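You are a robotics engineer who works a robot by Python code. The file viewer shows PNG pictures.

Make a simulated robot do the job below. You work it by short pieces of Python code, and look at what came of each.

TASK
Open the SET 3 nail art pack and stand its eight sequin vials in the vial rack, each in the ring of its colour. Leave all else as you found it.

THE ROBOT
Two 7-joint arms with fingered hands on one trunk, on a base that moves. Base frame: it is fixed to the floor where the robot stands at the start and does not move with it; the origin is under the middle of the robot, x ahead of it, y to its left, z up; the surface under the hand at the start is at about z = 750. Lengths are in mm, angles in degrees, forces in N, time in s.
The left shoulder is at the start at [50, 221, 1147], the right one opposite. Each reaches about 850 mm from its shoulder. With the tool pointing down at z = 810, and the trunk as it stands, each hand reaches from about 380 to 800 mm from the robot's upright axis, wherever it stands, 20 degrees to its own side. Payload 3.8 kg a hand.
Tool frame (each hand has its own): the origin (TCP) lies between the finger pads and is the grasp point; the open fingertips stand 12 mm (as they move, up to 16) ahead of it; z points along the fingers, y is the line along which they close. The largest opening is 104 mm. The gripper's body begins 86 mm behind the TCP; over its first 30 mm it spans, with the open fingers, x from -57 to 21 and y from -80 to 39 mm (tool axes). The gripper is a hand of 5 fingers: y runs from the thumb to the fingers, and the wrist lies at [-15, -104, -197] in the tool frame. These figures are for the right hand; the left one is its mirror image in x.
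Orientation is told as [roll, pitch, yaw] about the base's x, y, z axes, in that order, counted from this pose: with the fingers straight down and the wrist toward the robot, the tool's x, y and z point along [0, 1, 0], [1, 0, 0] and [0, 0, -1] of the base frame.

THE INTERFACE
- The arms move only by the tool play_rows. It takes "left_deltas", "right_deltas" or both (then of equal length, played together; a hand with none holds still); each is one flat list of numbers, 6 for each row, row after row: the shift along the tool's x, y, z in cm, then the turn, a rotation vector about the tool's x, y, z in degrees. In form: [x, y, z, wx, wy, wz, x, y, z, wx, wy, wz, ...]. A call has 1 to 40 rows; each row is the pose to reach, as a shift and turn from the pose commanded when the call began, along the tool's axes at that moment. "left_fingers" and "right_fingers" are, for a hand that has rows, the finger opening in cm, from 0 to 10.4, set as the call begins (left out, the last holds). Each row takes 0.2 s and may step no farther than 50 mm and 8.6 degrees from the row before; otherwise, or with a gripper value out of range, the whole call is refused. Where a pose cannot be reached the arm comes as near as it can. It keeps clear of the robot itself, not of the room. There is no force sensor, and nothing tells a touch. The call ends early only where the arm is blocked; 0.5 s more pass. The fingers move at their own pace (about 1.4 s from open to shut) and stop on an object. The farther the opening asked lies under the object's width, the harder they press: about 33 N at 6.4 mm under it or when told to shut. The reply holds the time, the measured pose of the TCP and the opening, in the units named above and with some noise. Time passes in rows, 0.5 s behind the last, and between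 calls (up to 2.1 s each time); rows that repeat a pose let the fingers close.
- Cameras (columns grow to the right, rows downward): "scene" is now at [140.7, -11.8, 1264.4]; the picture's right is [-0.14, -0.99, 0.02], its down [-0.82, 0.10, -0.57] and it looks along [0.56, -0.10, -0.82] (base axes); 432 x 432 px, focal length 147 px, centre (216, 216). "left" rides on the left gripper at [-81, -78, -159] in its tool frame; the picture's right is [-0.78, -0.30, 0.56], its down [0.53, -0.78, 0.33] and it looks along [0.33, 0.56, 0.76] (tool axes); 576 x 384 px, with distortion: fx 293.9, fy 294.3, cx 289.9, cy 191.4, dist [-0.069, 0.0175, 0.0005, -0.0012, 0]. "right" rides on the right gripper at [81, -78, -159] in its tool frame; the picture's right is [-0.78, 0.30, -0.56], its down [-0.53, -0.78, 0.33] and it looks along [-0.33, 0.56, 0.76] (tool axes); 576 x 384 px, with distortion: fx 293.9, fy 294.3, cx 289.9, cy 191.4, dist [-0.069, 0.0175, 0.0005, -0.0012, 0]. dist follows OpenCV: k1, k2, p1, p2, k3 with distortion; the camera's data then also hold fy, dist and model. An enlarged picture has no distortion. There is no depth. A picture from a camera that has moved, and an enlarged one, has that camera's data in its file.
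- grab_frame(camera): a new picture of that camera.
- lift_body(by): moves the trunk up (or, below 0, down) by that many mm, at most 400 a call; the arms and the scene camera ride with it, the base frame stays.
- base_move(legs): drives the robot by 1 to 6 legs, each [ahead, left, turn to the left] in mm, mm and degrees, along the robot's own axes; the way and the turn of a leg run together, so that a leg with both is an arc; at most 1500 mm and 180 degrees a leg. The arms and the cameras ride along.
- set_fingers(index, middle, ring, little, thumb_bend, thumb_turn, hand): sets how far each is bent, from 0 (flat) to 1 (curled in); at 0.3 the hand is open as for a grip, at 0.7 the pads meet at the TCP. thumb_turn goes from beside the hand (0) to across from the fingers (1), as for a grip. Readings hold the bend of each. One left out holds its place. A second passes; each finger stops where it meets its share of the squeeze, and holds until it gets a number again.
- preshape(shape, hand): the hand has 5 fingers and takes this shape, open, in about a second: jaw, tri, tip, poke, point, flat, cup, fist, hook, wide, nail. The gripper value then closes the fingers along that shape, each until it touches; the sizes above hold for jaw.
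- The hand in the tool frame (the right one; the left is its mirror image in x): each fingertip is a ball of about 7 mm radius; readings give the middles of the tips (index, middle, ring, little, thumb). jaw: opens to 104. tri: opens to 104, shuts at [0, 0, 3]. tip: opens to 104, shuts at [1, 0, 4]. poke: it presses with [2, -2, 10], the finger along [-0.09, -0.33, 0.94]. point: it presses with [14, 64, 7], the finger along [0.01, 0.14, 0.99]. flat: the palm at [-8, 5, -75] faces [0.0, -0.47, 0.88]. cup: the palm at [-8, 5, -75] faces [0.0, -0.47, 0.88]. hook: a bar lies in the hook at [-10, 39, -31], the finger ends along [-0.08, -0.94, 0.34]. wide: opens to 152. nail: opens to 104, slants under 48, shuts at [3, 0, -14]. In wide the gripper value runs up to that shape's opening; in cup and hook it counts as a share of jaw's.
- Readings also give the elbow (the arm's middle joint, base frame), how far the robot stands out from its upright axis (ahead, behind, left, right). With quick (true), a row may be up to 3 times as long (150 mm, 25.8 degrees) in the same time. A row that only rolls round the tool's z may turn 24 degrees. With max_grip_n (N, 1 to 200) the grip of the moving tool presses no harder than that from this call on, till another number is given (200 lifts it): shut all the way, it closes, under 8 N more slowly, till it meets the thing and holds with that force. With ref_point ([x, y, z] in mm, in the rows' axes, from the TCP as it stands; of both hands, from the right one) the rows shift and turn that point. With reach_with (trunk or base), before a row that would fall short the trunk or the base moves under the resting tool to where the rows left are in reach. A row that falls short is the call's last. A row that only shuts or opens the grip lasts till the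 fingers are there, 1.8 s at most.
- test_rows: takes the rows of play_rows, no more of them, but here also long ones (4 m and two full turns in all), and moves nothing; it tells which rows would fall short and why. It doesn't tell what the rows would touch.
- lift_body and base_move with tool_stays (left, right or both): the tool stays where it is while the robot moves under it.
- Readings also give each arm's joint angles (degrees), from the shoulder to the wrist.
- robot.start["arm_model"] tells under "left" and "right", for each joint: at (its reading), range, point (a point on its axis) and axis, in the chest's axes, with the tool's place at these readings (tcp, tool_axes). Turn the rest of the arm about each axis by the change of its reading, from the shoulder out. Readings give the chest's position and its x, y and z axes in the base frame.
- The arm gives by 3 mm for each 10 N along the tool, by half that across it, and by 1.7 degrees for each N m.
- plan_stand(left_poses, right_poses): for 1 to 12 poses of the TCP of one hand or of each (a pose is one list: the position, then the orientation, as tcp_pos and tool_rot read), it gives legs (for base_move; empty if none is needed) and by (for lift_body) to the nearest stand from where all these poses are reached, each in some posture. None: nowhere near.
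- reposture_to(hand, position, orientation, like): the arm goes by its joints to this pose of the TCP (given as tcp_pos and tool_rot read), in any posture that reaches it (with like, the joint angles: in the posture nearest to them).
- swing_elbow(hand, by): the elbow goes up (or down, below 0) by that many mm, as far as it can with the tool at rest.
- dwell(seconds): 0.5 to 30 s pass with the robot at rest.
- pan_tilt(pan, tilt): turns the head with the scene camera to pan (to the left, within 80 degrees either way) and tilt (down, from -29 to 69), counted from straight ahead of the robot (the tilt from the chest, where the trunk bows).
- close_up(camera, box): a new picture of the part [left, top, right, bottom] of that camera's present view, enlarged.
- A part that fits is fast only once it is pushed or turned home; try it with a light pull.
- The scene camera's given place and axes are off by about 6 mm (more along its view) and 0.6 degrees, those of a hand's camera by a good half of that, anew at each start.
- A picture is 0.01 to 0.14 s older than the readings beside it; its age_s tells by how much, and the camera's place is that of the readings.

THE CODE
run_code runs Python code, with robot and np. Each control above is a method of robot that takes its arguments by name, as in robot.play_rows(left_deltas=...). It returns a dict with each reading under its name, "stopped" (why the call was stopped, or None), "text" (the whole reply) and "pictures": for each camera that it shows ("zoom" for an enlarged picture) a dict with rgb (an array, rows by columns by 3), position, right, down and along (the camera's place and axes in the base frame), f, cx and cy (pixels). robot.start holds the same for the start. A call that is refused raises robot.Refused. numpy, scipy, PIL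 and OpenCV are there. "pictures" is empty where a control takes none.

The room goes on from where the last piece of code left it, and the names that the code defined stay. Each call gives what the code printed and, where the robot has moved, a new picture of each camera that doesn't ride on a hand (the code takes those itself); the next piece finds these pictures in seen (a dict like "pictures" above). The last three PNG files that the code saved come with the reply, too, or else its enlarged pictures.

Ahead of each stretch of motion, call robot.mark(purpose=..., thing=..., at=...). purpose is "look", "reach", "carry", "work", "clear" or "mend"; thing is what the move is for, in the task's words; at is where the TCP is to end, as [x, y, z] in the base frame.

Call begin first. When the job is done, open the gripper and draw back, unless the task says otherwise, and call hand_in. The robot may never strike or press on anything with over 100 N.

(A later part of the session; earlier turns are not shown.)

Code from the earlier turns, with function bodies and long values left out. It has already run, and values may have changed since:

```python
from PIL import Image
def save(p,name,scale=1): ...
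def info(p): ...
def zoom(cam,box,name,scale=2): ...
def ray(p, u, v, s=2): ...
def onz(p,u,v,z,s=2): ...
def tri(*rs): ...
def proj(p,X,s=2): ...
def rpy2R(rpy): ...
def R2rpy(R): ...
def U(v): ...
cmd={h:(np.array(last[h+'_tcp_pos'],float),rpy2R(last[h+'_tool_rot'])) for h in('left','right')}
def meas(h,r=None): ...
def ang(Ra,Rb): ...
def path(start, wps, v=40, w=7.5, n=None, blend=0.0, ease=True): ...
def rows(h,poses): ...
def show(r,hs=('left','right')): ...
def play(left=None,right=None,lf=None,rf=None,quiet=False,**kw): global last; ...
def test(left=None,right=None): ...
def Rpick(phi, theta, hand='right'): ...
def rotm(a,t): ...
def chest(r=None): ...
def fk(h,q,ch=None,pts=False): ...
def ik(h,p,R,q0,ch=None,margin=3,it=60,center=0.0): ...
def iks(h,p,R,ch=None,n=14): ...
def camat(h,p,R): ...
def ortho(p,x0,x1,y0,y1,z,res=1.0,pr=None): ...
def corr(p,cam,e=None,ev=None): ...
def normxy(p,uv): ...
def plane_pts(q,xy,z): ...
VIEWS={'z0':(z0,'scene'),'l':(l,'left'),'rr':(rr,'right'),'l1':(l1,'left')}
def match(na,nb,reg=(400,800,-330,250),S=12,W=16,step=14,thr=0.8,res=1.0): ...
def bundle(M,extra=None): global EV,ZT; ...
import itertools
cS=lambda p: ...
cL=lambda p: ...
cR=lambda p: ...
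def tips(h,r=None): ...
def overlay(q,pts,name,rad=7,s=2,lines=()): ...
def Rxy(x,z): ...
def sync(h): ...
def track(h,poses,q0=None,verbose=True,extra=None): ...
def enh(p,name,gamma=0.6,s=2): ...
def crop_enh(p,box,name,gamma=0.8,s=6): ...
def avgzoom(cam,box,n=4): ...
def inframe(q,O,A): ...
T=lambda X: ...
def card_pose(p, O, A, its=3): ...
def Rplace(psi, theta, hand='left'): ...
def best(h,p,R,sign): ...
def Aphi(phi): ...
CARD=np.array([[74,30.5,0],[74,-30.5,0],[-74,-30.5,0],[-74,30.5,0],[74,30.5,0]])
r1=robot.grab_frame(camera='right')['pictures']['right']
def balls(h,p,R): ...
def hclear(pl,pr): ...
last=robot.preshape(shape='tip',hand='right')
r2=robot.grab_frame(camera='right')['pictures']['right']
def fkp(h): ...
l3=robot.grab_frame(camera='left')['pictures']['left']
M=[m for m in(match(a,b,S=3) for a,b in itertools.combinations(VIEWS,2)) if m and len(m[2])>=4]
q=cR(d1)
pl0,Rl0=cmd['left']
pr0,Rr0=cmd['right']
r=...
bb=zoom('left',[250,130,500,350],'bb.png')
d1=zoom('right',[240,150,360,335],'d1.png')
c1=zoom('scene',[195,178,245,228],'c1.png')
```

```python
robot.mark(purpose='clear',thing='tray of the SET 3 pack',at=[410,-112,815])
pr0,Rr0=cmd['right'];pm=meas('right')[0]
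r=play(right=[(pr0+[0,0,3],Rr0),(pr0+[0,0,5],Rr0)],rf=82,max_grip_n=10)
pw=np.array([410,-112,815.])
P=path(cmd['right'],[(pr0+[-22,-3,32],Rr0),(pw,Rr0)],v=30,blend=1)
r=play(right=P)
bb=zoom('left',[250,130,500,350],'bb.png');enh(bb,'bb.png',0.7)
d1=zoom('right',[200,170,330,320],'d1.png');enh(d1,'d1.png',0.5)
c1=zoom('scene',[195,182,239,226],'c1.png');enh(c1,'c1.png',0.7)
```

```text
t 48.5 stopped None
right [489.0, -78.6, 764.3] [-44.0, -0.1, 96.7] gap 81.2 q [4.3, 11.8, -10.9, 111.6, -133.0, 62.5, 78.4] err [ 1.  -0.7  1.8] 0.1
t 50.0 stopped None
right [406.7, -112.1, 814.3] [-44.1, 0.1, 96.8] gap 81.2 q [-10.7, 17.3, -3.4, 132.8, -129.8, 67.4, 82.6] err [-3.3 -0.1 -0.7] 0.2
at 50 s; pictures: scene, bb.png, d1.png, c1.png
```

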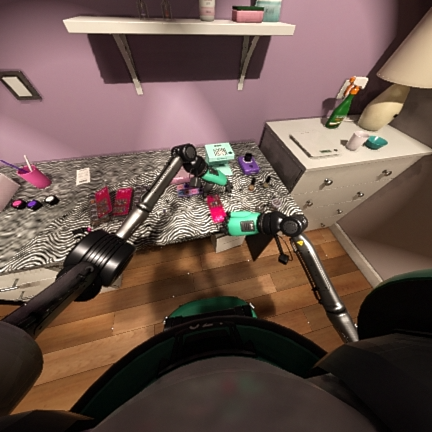

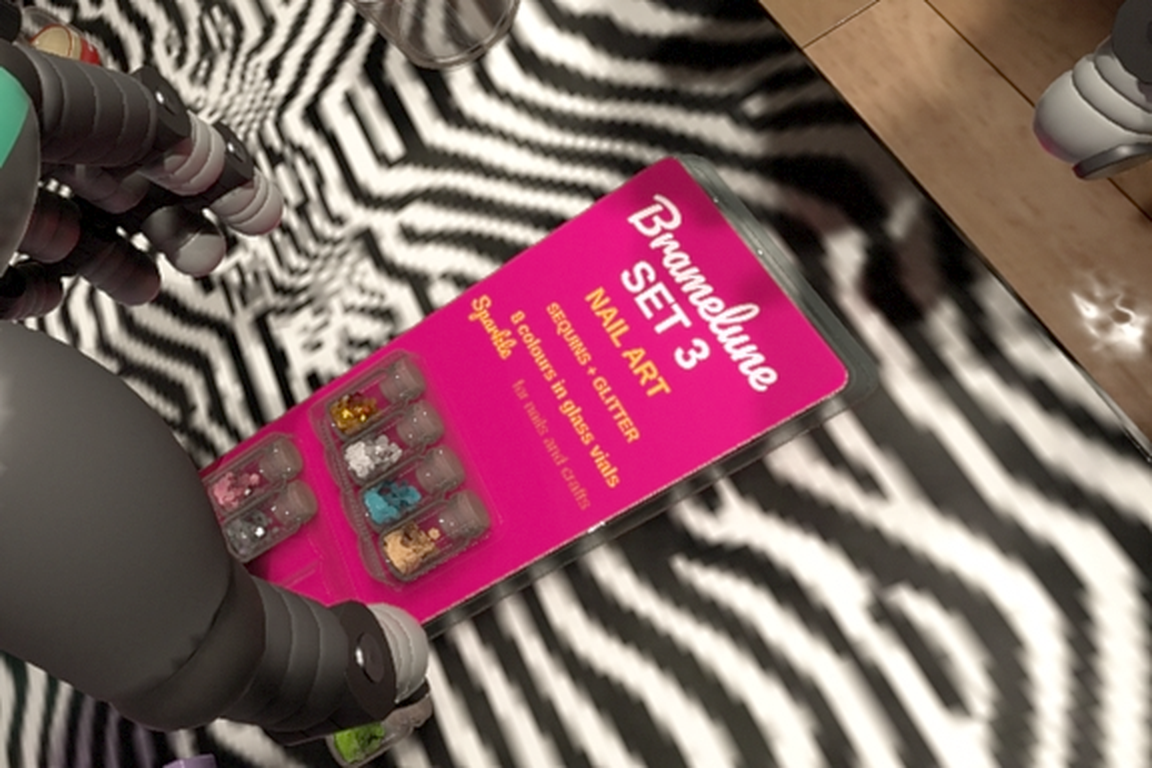

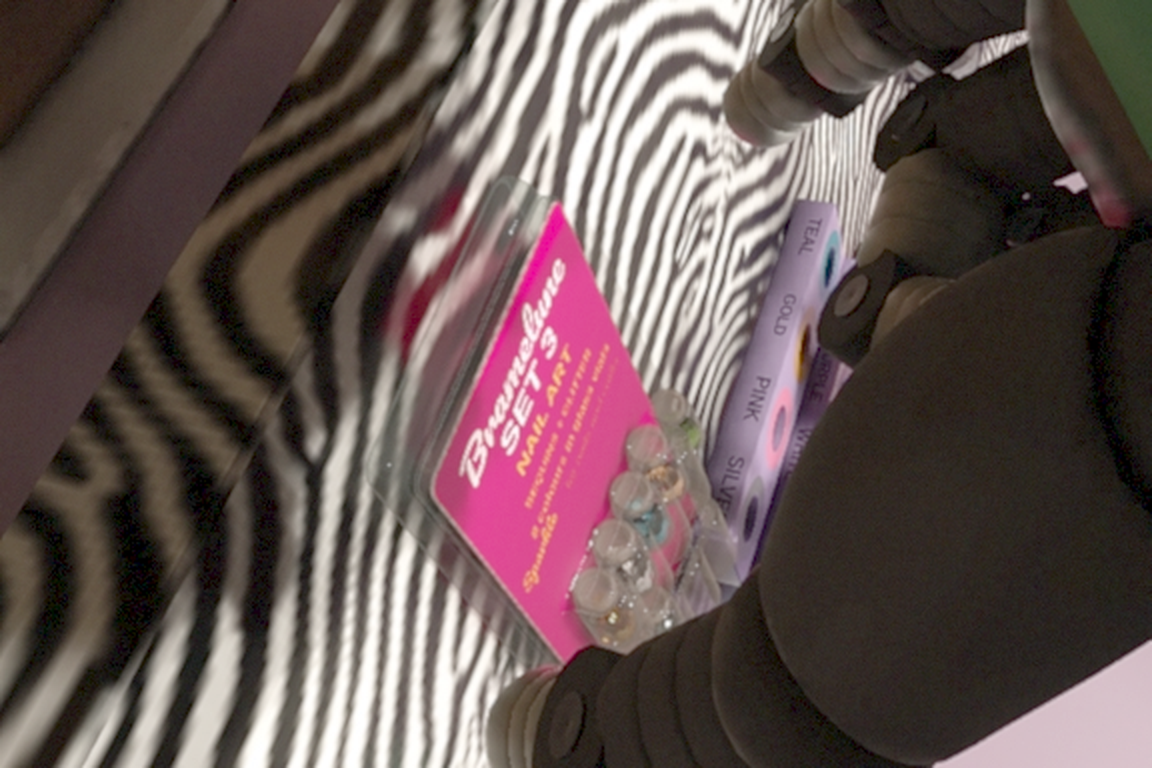

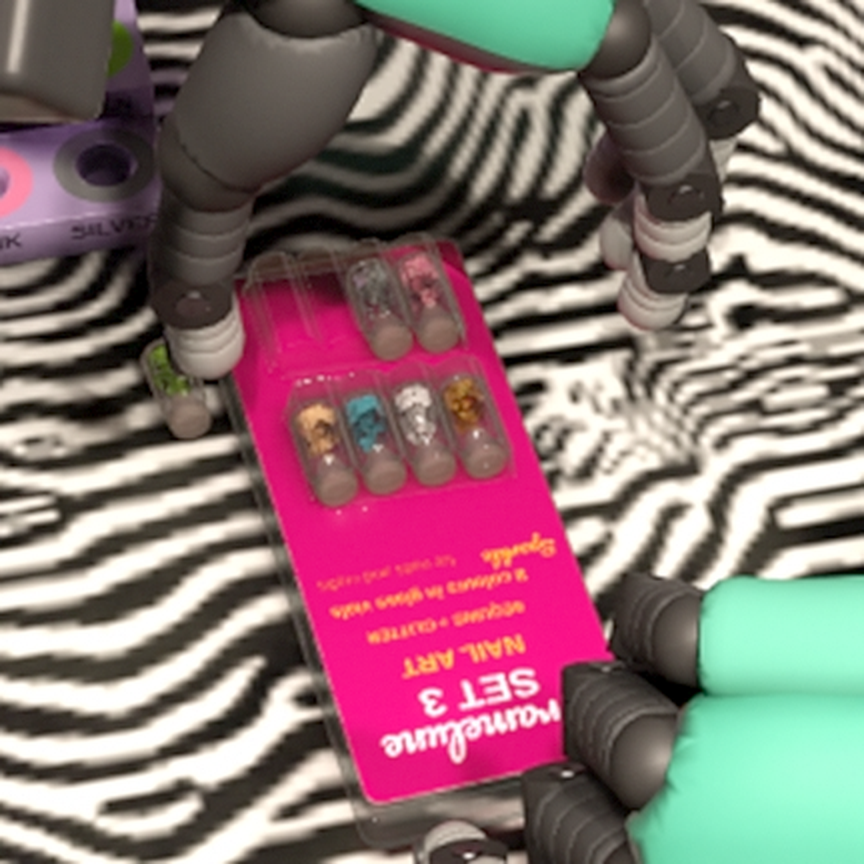

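```python
O,A=card_pose(cL(bb),np.array([523,-77,758.5]),Aphi(7));print(O.round(1),A.round(3))
PO=O.copy();phi=np.degrees(np.arctan2(A[1,0],A[0,0]));PA=Aphi(phi);print(phi)
d2=zoom('right',[235,195,295,255],'d2.png');enh(d2,'d2.png',0.8)
o=[ortho(inframe(q,PO,PA),-92,92,-45,65,0,0.2)[0] for q in(cL(bb),cS(c1),cR(d1))]
Image.fromarray(np.hstack(o)).save('o.png')
print(last['left_fingertips'])
```

```text
n 20 rms 0.0
[526.6 -77.2 758.6] [[ 0.992 -0.13  -0.003]
 [ 0.13   0.991 -0.007]
 [ 0.004  0.006  1.   ]]
7.466657301152932
[[-5.8, 46.8, 4.0], [11.0, 46.7, 4.4], [26.5, 46.3, -0.1], [43.2, 47.6, -15.3], [0.2, -48.5, 3.0]]
at 50 s; pictures: d2.png, o.png
```

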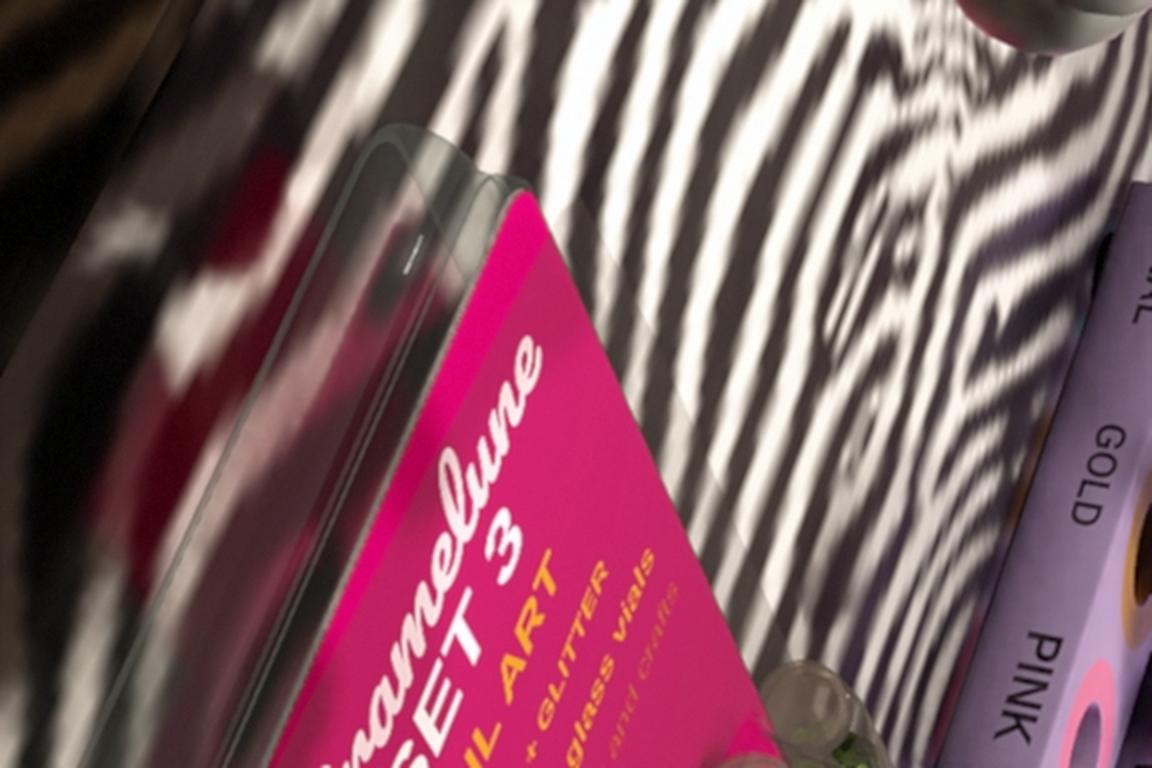

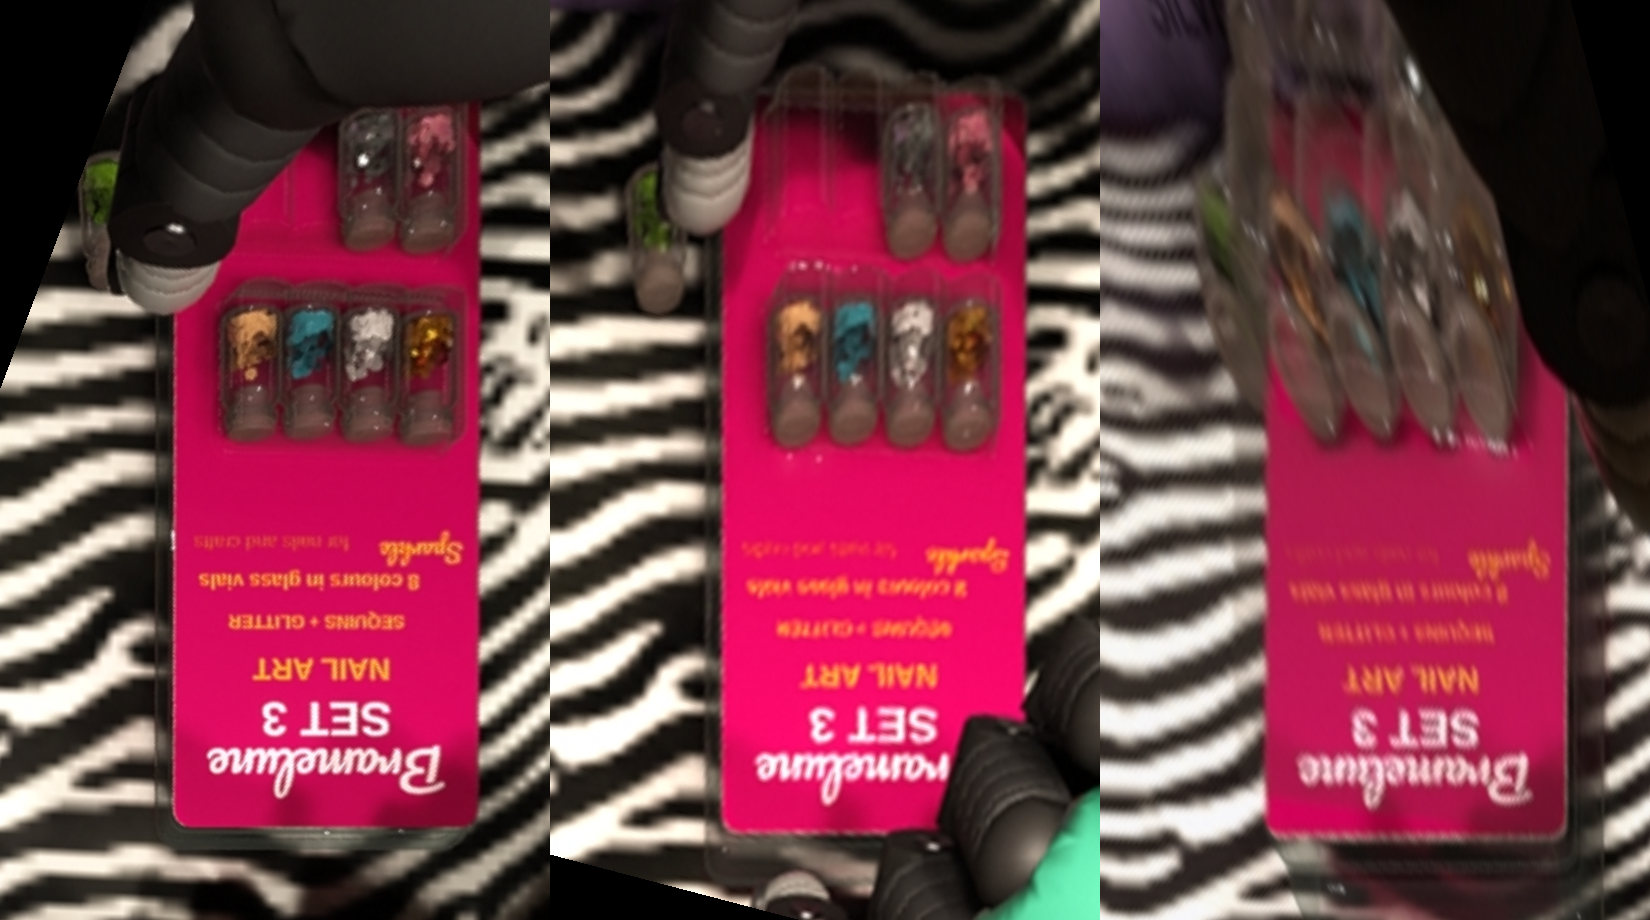

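```python
t25=np.radians(25);Rk=PA@np.array([[1,0,0],[0,-np.cos(t25),np.sin(t25)],[0,-np.sin(t25),-np.cos(t25)]]).T
TH=np.array([0,-47.6,5.5])
def thumb_at(v,n,u=0.): return (PO+PA@np.array([u,v,n])-Rk@TH,Rk)
sync('left')
P=path(cmd['left'],[thumb_at(46,22),thumb_at(44,1.0)],v=20,w=7,blend=1);t=test(left=P);track('left',P[-1:])
print(hclear(P[-1],meas('right')),hclear(thumb_at(-50,50),meas('right')))
robot.mark(purpose='reach',thing='clear cover of the SET 3 pack',at=P[-1][0].round().tolist())
r=play(left=P);print(r['left_fingertips'])
bb=zoom('left',[250,200,420,370],'bb.png');overlay(cL(bb),[meas('left')[0]+meas('left')[1]@TH],'bb.png',rad=8.3,lines=[PO+CARD@PA.T])
d1=zoom('right',[235,200,325,290],'d1.png');overlay(cR(d1),[meas('left')[0]+meas('left')[1]@TH],'d1.png',rad=8.3,lines=[PO+CARD@PA.T])
```

```text
every row is in reach
left fingertips at the last pose, as now bent (base frame): [[526.0, -118.0, 802.0], [543.0, -116.0, 802.0], [559.0, -112.0, 805.0], [574.0, -105.0, 819.0], [521.0, -31.0, 762.0]]
[526. -74. 785.] q [ 38.   7. -31.  74.  75. -64. -66.] e 0.0 0.0 elb [220. 245. 907.] wr [518. 104. 919.] cam [428.  52. 896.] 
(72, 10, 3) (40, 18, 7)
t 51.9 stopped None
left [527.0, -73.2, 785.1] [0.1, -25.1, -82.4] gap 78.3 q [40.7, 10.9, -36.0, 73.5, 80.1, -60.4, -65.0] err [0.8 0.8 0.4] 0.2
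[[-5.8, 46.8, 4.0], [11.0, 46.7, 4.4], [26.5, 46.3, -0.1], [42.8, 49.0, -14.6], [0.2, -48.5, 3.0]]
at 52 s; pictures: scene, bb.png, d1.png
```

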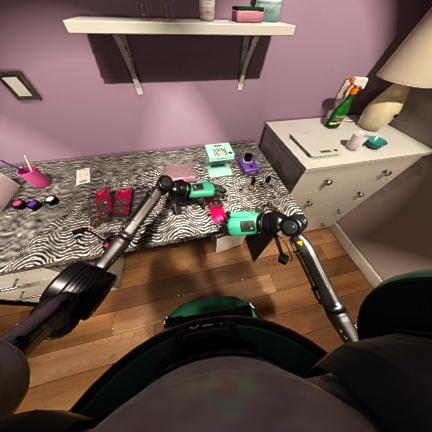

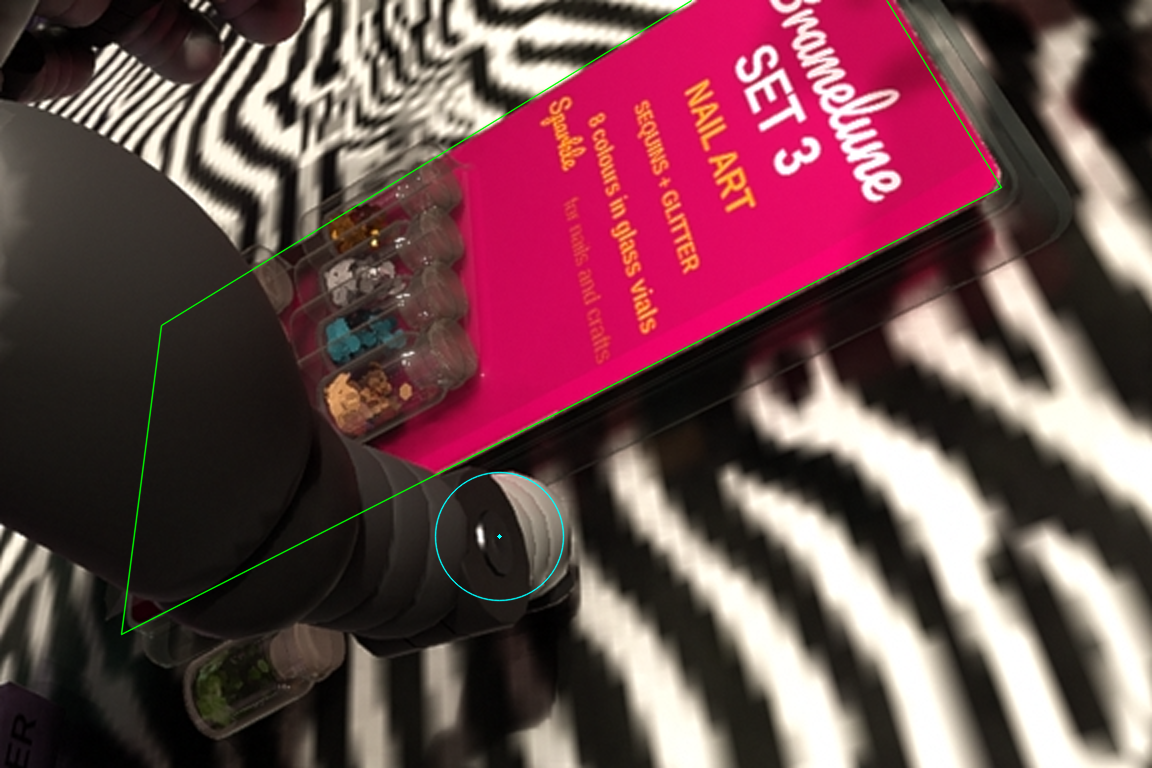

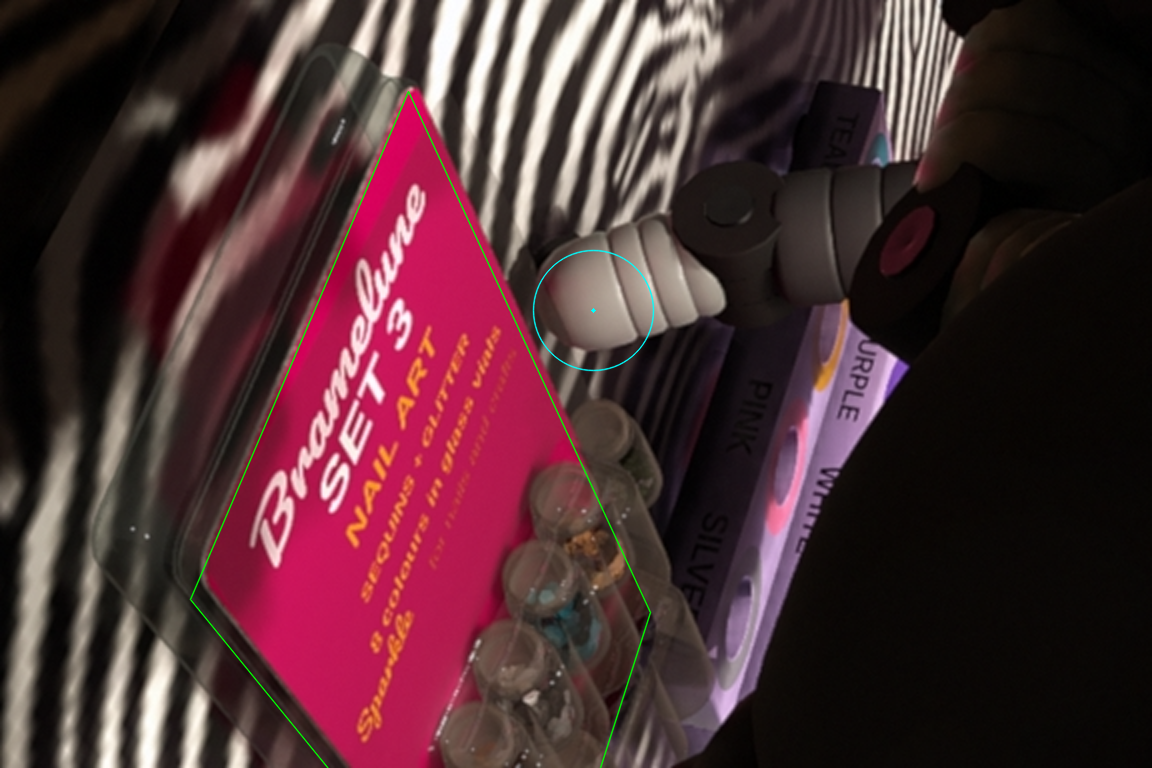

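```python
sync('left')
def arc(al,bias):
    a=np.radians(al);return thumb_at(-30.5+61*np.cos(a)+8.2-bias,61*np.sin(a)-1.5)
P=[thumb_at(41,0.5),thumb_at(38.6,1.0),arc(4,1.2),arc(7,2.2),arc(11,3),arc(16,3.5),arc(22,4),arc(28,4.5)]
robot.mark(purpose='work',thing='clear cover of the SET 3 pack',at=arc(110,0)[0].round().tolist())
r=play(left=P)
bb=zoom('left',[250,200,420,370],'bb.png');overlay(cL(bb),[meas('left')[0]+meas('left')[1]@TH],'bb.png',rad=8.3,lines=[PO+CARD@PA.T])
d1=zoom('right',[235,200,335,300],'d1.png');overlay(cR(d1),[meas('left')[0]+meas('left')[1]@TH],'d1.png',rad=8.3,lines=[PO+CARD@PA.T])
```

```text
t 53.9 stopped None
left [528.6, -91.2, 810.6] [-0.1, -25.1, -82.9] gap 78.3 q [43.2, 9.3, -36.9, 74.5, 78.4, -61.1, -60.8] err [ 0.2 -0.4 -0.2] 0.4
at 54 s; pictures: scene, bb.png, d1.png
```

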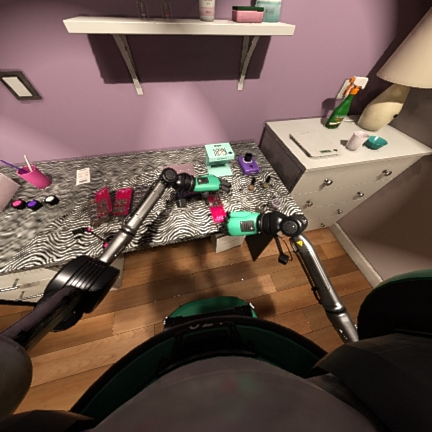

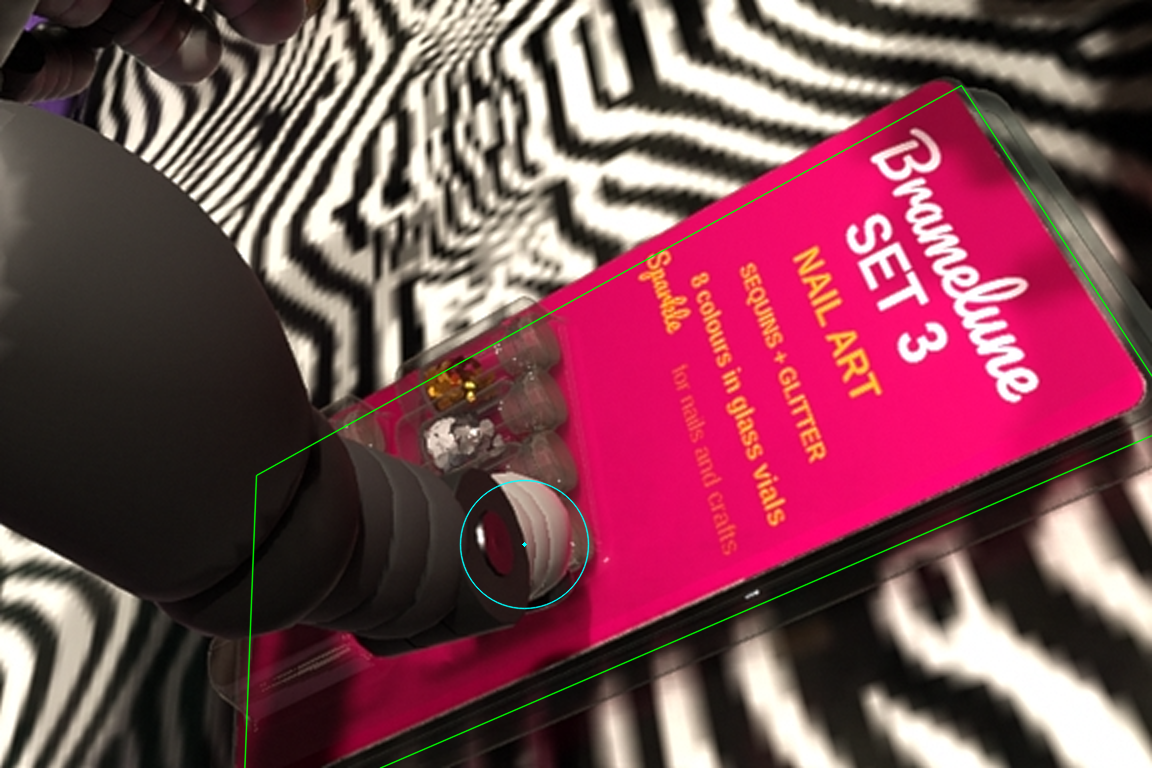

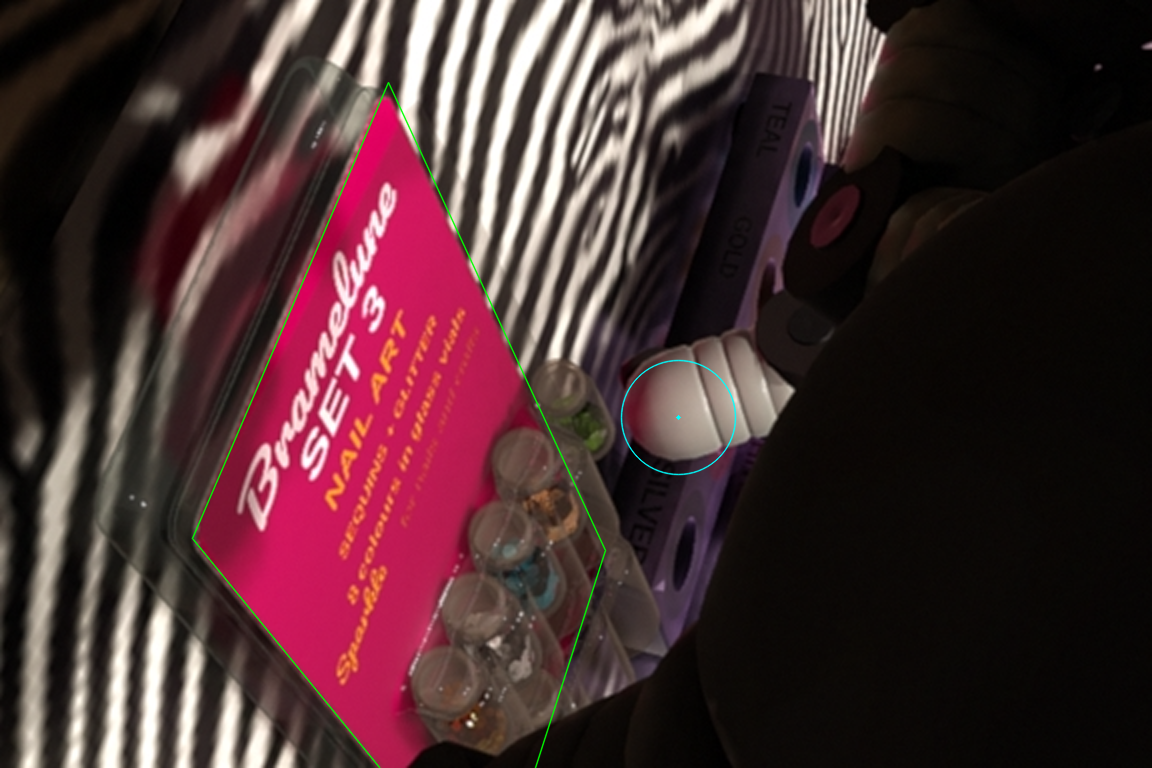

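```python
bb=zoom('left',[250,130,500,350],'bb.png')
O,A=card_pose(cL(bb),PO-3*PA[:,1],PA);print(O.round(1),A.round(3))
phi=np.degrees(np.arctan2(A[1,0],A[0,0]));PA=Aphi(phi);PO=O.copy();PO[2]=758.8;print(phi)
def about_hinge(pose,al):
    H=PO+PA@np.array([0,-30.5,0.]);Q=rotm(PA[:,0],np.radians(al));return (H+Q@(pose[0]-H),Q@pose[1])
G0=(PO+PA@np.array([14.5,0,14.2]),Rpick(phi,90,'left'))
G=about_hinge(G0,3.5);print(G[0],R2rpy(G[1]))
sync('left')
P=path(cmd['left'],[(G[0]+[0,0,16],G[1]),G],v=18,w=7,blend=0.7);t=test(left=P+[about_hinge(G0,a) for a in range(8,44,5)])
track('left',[about_hinge(G0,40)]);print(balls('left',*about_hinge(G0,40))[0].round()[[5,6,7,10,11,12]])
robot.mark(purpose='reach',thing='clear cover of the SET 3 pack',at=G[0].round().tolist())
r=play(left=P,lf=62)
bb=zoom('left',[250,160,430,330],'bb.png')
d1=zoom('right',[235,200,335,320],'d1.png');enh(d1,'d1.png',0.6)
```

```text
n 20 rms 0.0
[527.4 -80.4 759. ] [[ 0.991 -0.136 -0.003]
 [ 0.136  0.991 -0.004]
 [ 0.004  0.004  1.   ]]
7.796149346375345
[541.9006161  -79.36309503 774.83549459] [ 6.36110936e-15  3.50000000e+00 -8.22038507e+01]
left hand would fall short: row 14, 15 (row 14: joint 2 at its end (1 is at the shoulder); short by 4.0 mm and 5.0 degrees; the last pose is in reach with the trunk moved by -200.0 mm; with reach_with the robot looks for a place from which the rows are in reach)
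left fingertips at the last pose, as now bent (base frame): [[542.0, -128.0, 755.0], [559.0, -126.0, 755.0], [575.0, -126.0, 758.0], [592.0, -136.0, 768.0], [538.0, -59.0, 821.0]]
[544. -95. 789.] q [  85.  -20. -102.   22.   90.  -78.  -34.] e 36.9 4.3 elb [ 308.   95. 1082.] wr [ 559. -103. 1003.] cam [ 469. -148.  961.] 
[[ 545. -160.  781.]
 [ 566. -164.  781.]
 [ 598. -157.  790.]
 [ 548. -162.  835.]
 [ 573. -159.  836.]
 [ 594. -151.  841.]]
t 55.7 stopped None
left [540.5, -78.7, 773.9] [0.1, 3.9, -82.1] gap 60.7 q [57.0, 3.6, -50.4, 63.0, 59.9, -70.9, -43.4] err [-1.4  0.7 -0.9] 0.4
at 56 s; pictures: scene, bb.png, d1.png
```

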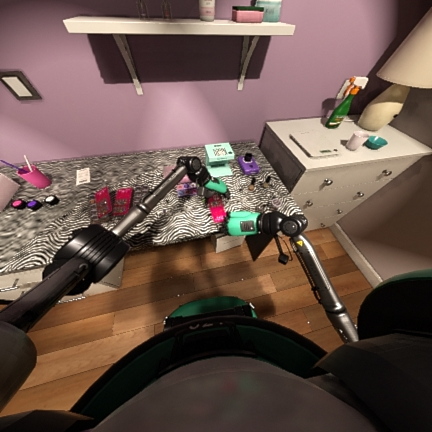

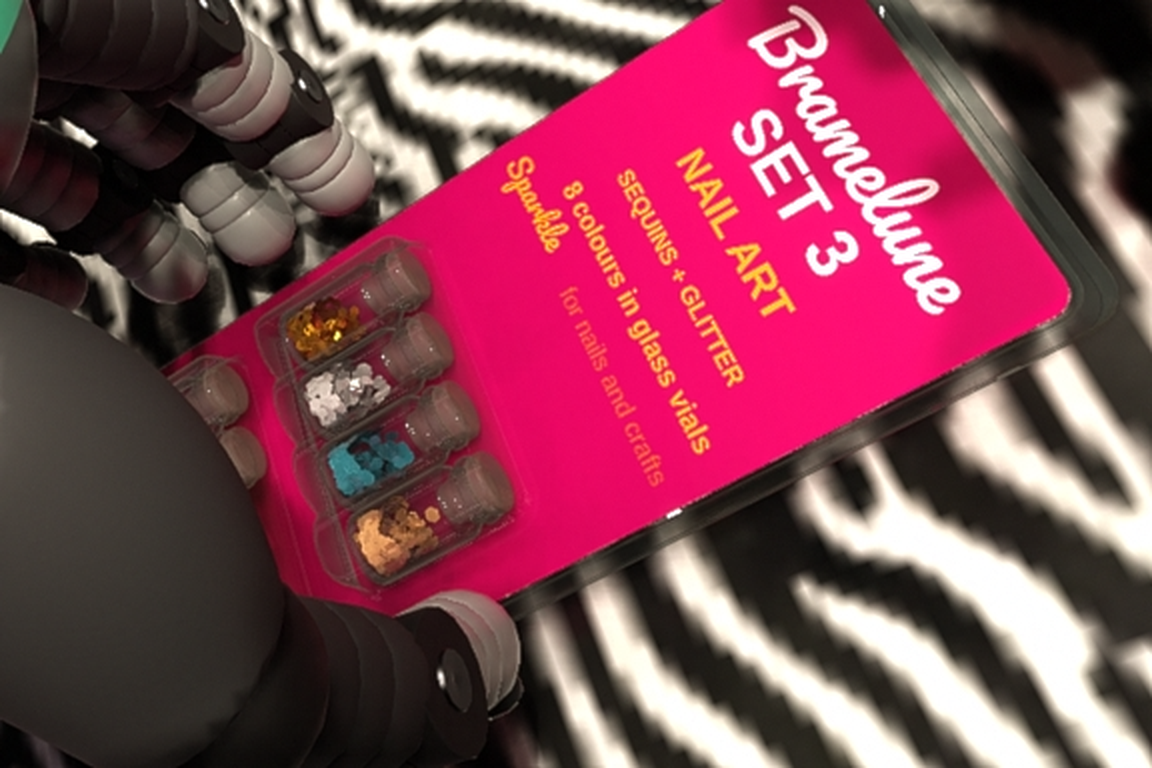

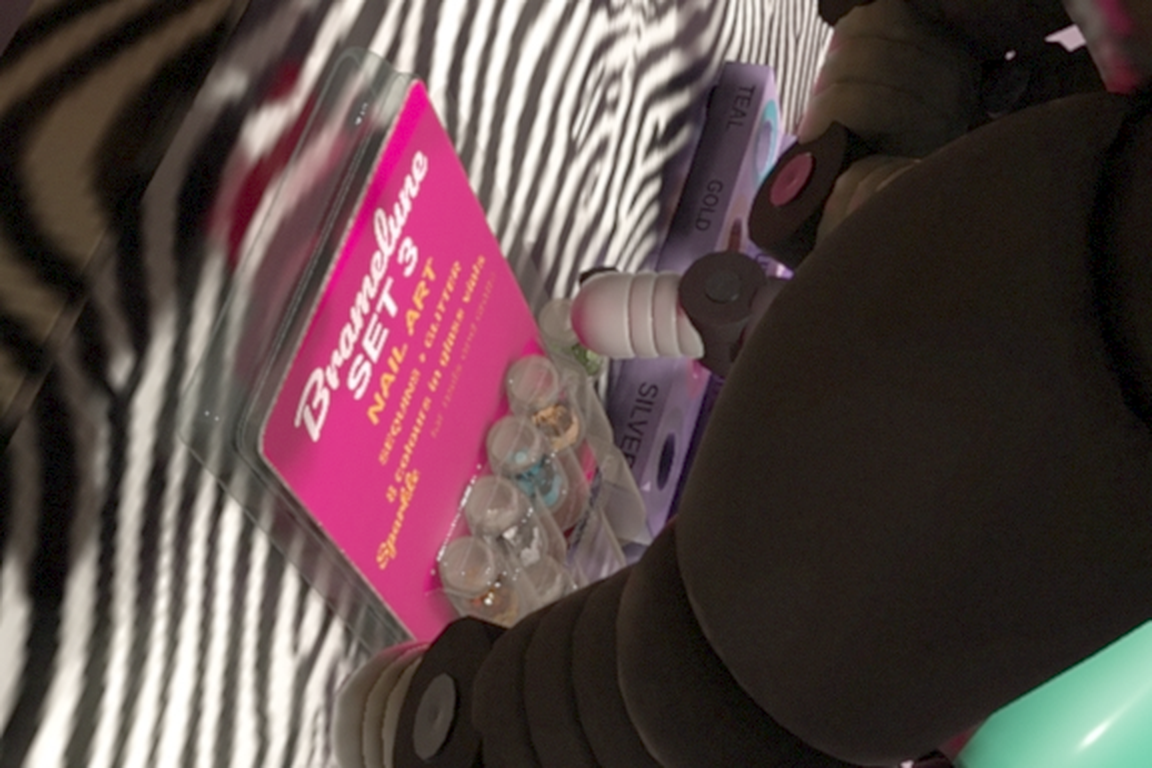

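```python
sync('left')
r=play(left=[G]*2,lf=36,max_grip_n=7);print(r['left_fingertips'])
robot.mark(purpose='work',thing='clear cover of the SET 3 pack',at=about_hinge(G0,30)[0].round().tolist())
r=play(left=[about_hinge(G0,a) for a in(6,10,15,19)]);print(r['left_fingertips'])
bb=zoom('left',[250,130,480,330],'bb.png')
d1=zoom('right',[225,190,335,320],'d1.png');enh(d1,'d1.png',0.6)
c1=zoom('scene',[195,182,239,226],'c1.png');enh(c1,'c1.png',0.7)
```

```text
t 56.6 stopped None
left [541.2, -80.5, 776.6] [-0.2, 3.3, -82.1] gap 45.6 q [57.1, 3.5, -50.1, 62.6, 60.3, -70.7, -43.8] err [-0.7 -1.1  1.8] 0.3
[[-6.4, 30.4, 4.4], [11.6, 31.6, 4.1], [27.7, 28.1, 0.8], [42.1, 29.5, -11.7], [-1.4, -28.8, 3.1]]
t 58.0 stopped None
left [542.3, -85.7, 782.0] [0.0, 18.6, -82.1] gap 43.9 q [67.9, -4.6, -60.7, 49.8, 58.5, -76.7, -37.5] err [-0.3 -1.  -0.2] 0.4
[[-5.1, 29.3, 4.4], [11.2, 29.1, 3.5], [27.1, 27.0, 0.4], [43.3, 27.0, -12.6], [0.2, -28.7, 2.9]]
at 58 s; pictures: scene, bb.png, d1.png, c1.png
```

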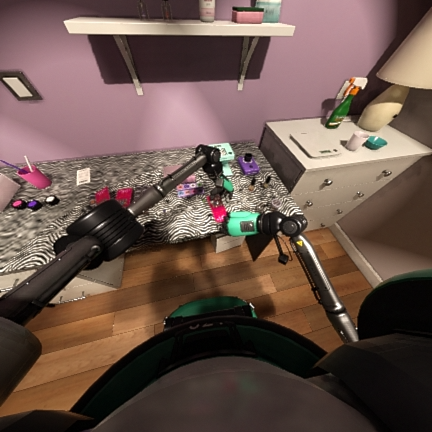

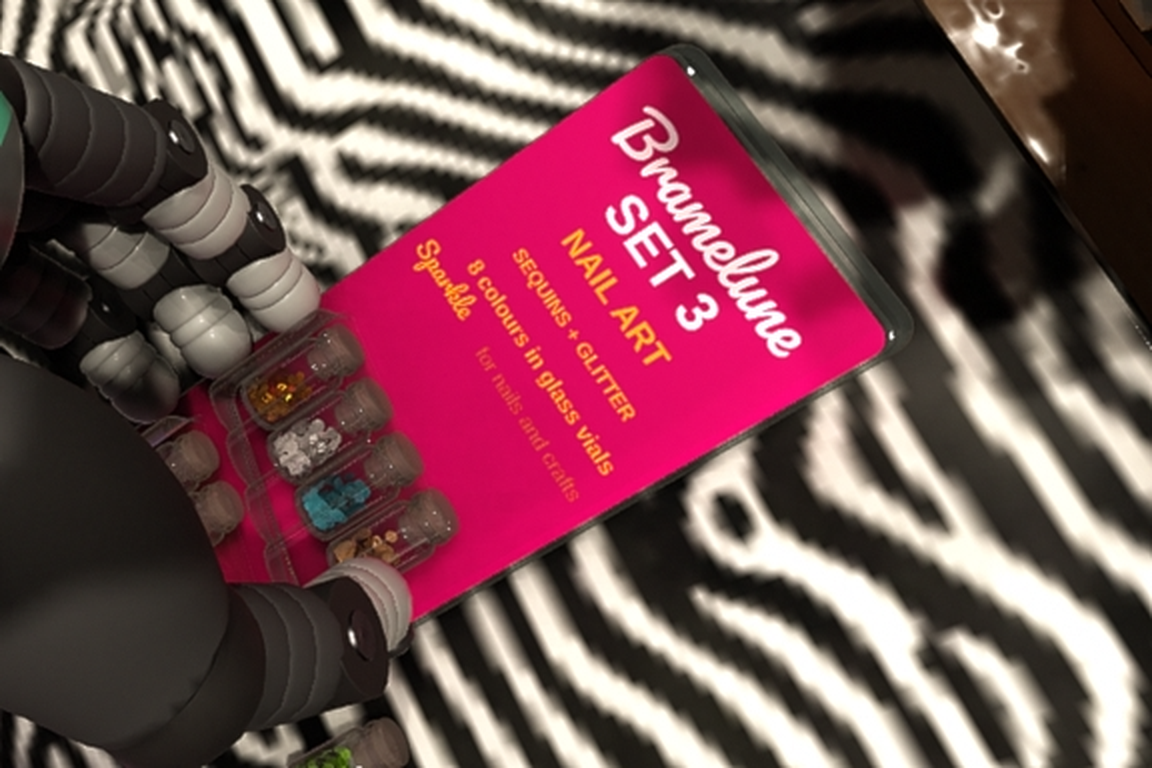

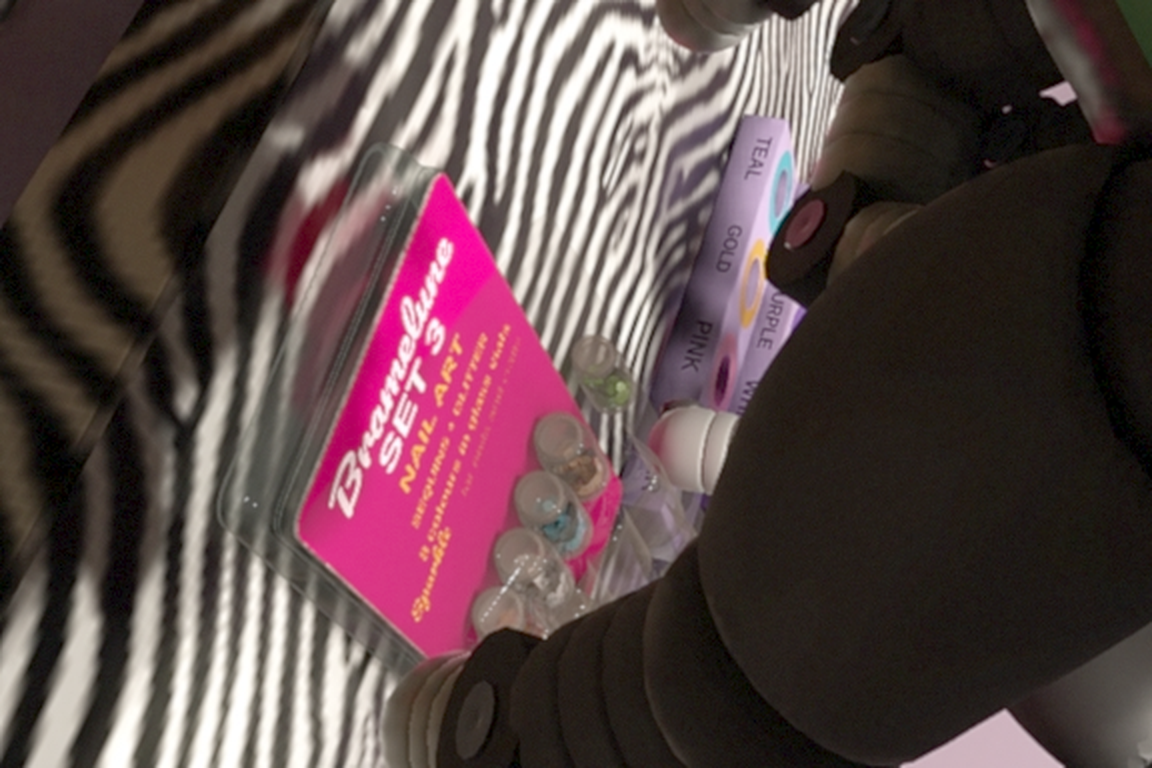

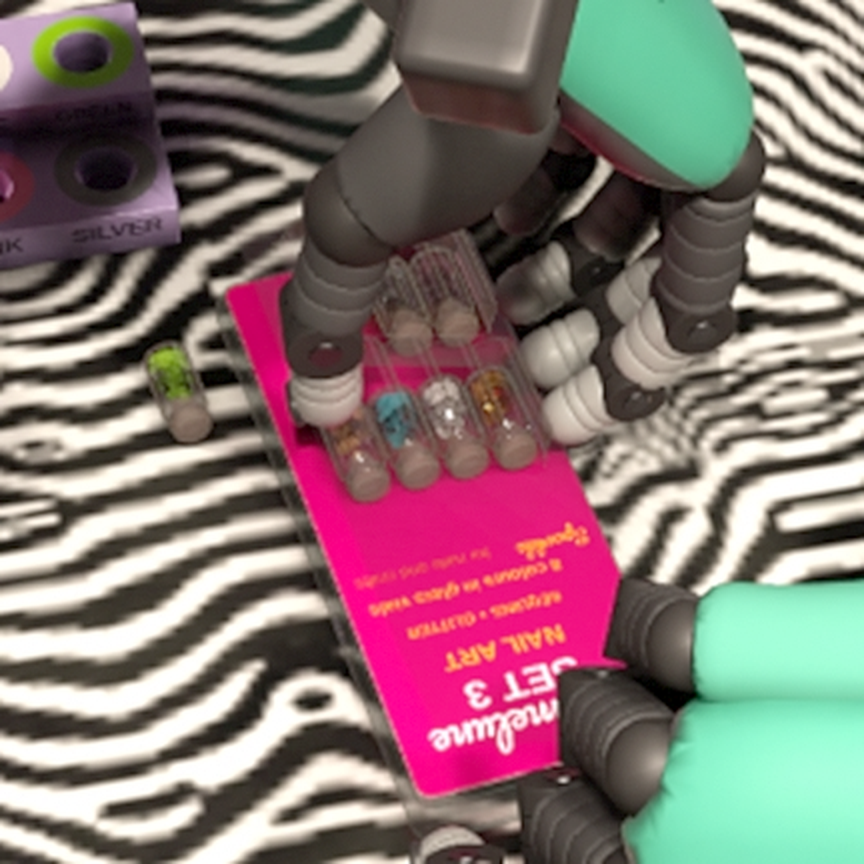

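```python
O,A=card_pose(cL(bb),PO,PA);print(O.round(1),A.round(3))
robot.mark(purpose='reach',thing='clear cover of the SET 3 pack',at=[450,-135,780])
last=robot.preshape(shape='point',hand='right');print(last['right_fingertips'])
IT=np.array(last['right_fingertips'][0]);Rp=Rpick(phi-4,20)
def idx_at(u,v,n): return (PO+PA@np.array([u,v,n])-Rp@IT,Rp)
def idx_arc(al,rad=49,off=8.5,u=-67):
    a=np.radians(al);return idx_at(u,-30.5+rad*np.cos(a)+off*np.sin(a),rad*np.sin(a)-off*np.cos(a))
sync('right')
Pr=path(cmd['right'],[idx_at(-92,18,19)],v=25,w=6)
Pl=[about_hinge(G0,a) for a in(22,26,29,31)]
t=test(left=Pl,right=Pr+[idx_at(-80,17,16),idx_at(-67,17,16)]+[idx_arc(a) for a in range(35,140,12)])
track('right',[Pr[-1],idx_arc(31),idx_arc(90),idx_arc(130)]);print(hclear(Pl[-1],idx_arc(31)))
```

```text
n 20 rms 0.06
[527.2 -82.6 758.4] [[ 0.984 -0.179 -0.007]
 [ 0.178  0.984 -0.01 ]
 [ 0.009  0.009  1.   ]]
[[13.0, 68.2, -4.0], [-10.4, -6.7, -55.2], [-24.5, -9.8, -58.3], [-37.2, -9.0, -61.2], [15.8, 39.2, -25.1]]
every row is in reach
left fingertips at the last pose, as now bent (base frame): [[541.0, -114.0, 770.0], [558.0, -111.0, 770.0], [574.0, -110.0, 774.0], [591.0, -113.0, 784.0], [540.0, -64.0, 800.0]]
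right fingertips at the last pose, as now bent (base frame): [[472.0, -145.0, 801.0], [436.0, -223.0, 842.0], [439.0, -226.0, 856.0], [441.0, -226.0, 870.0], [454.0, -176.0, 807.0]]
[ 447. -143.  789.] q [ -19.   23.   -4.  121. -104.   32.   41.] e 0.0 0.0 elb [ -47. -332.  893.] wr [ 274. -259.  870.] cam [ 275. -232.  767.] 
[ 472. -141.  788.] q [ -13.   24.   -6.  117. -105.   32.   44.] e 0.0 0.0 elb [ -20. -338.  887.] wr [ 299. -257.  869.] cam [ 300. -231.  766.] 
[ 477. -179.  819.] q [ -14.   30.   -0.  120. -100.   34.   47.] e 0.0 0.0 elb [ -17. -368.  902.] wr [ 304. -295.  900.] cam [ 305. -268.  797.] 
[ 481. -212.  813.] q [-15.  33.   3. 117. -89.  35.  40.] e 0.0 0.0 elb [ -16. -383.  911.] wr [ 308. -328.  894.] cam [ 310. -302.  791.] 
(51, 9, 3)
at 60 s; pictures: scene
```

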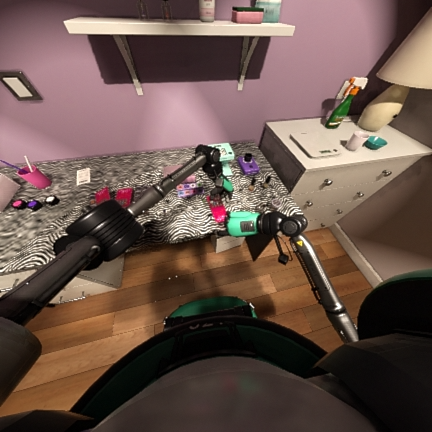

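```python
phi=np.degrees(np.arctan2(A[1,0],A[0,0]));PA=Aphi(phi);PO=O.copy();PO[2]=758.8
Rp=Rpick(phi-5,20)
sync('left');L0=cmd['left']
Pl=[about_hinge(L0,a) for a in(2,5,8,11,12.5)]
Pr=path(cmd['right'],[idx_at(-97,19,21),idx_at(-86,18,15)],v=22,w=6,blend=0.8)
t=test(left=Pl,right=Pr)
r=play(left=Pl,right=Pr);print(r['left_fingertips'],r['right_fingertips'])
def cover_lines(al):
    a=np.radians(al);e=[-30.5+61*np.cos(a),61*np.sin(a)]
    return PO+np.array([[74,-30.5,0],[74,*e],[-74,*e],[-74,-30.5,0]])@PA.T
bb=zoom('left',[250,130,520,330],'bb.png');overlay(cL(bb),tips('right'),'bb.png',lines=[PO+CARD@PA.T,cover_lines(31)])
d1=zoom('right',[225,130,375,280],'d1.png');overlay(cR(d1),tips('right'),'d1.png',lines=[PO+CARD@PA.T,cover_lines(31)])
c1=zoom('scene',[195,182,245,232],'c1.png');enh(c1,'c1.png',0.7)
```

```text
every row is in reach
left fingertips at the last pose, as now bent (base frame): [[541.0, -114.0, 770.0], [558.0, -112.0, 770.0], [574.0, -110.0, 774.0], [591.0, -114.0, 784.0], [541.0, -64.0, 801.0]]
right fingertips at the last pose, as now bent (base frame): [[443.0, -80.0, 774.0], [409.0, -159.0, 814.0], [412.0, -162.0, 828.0], [413.0, -162.0, 842.0], [425.0, -111.0, 779.0]]
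t 61.4 stopped None
left [544.1, -90.2, 787.4] [-0.6, 31.2, -82.5] gap 42.7 q [79.3, -19.8, -73.8, 22.7, 66.8, -78.0, -41.1] err [0.7 0.7 0.5] 0.3
right [456.6, -147.1, 786.4] [-69.9, -0.4, 95.3] gap 96.0 q [-16.7, 17.0, 0.0, 118.4, -102.9, 40.1, 36.6] err [2.8 0.3 1.8] 0.4
[[-5.1, 29.3, 4.4], [11.2, 29.1, 3.5], [27.1, 27.0, 0.4], [43.3, 27.0, -12.6], [0.2, -28.7, 2.9]] [[14.4, 62.2, -0.2], [-10.2, -7.1, -58.3], [-25.0, -8.0, -63.4], [-36.5, -9.9, -66.8], [16.7, 31.8, -26.7]]
at 61 s; pictures: scene, bb.png, d1.png, c1.png
```

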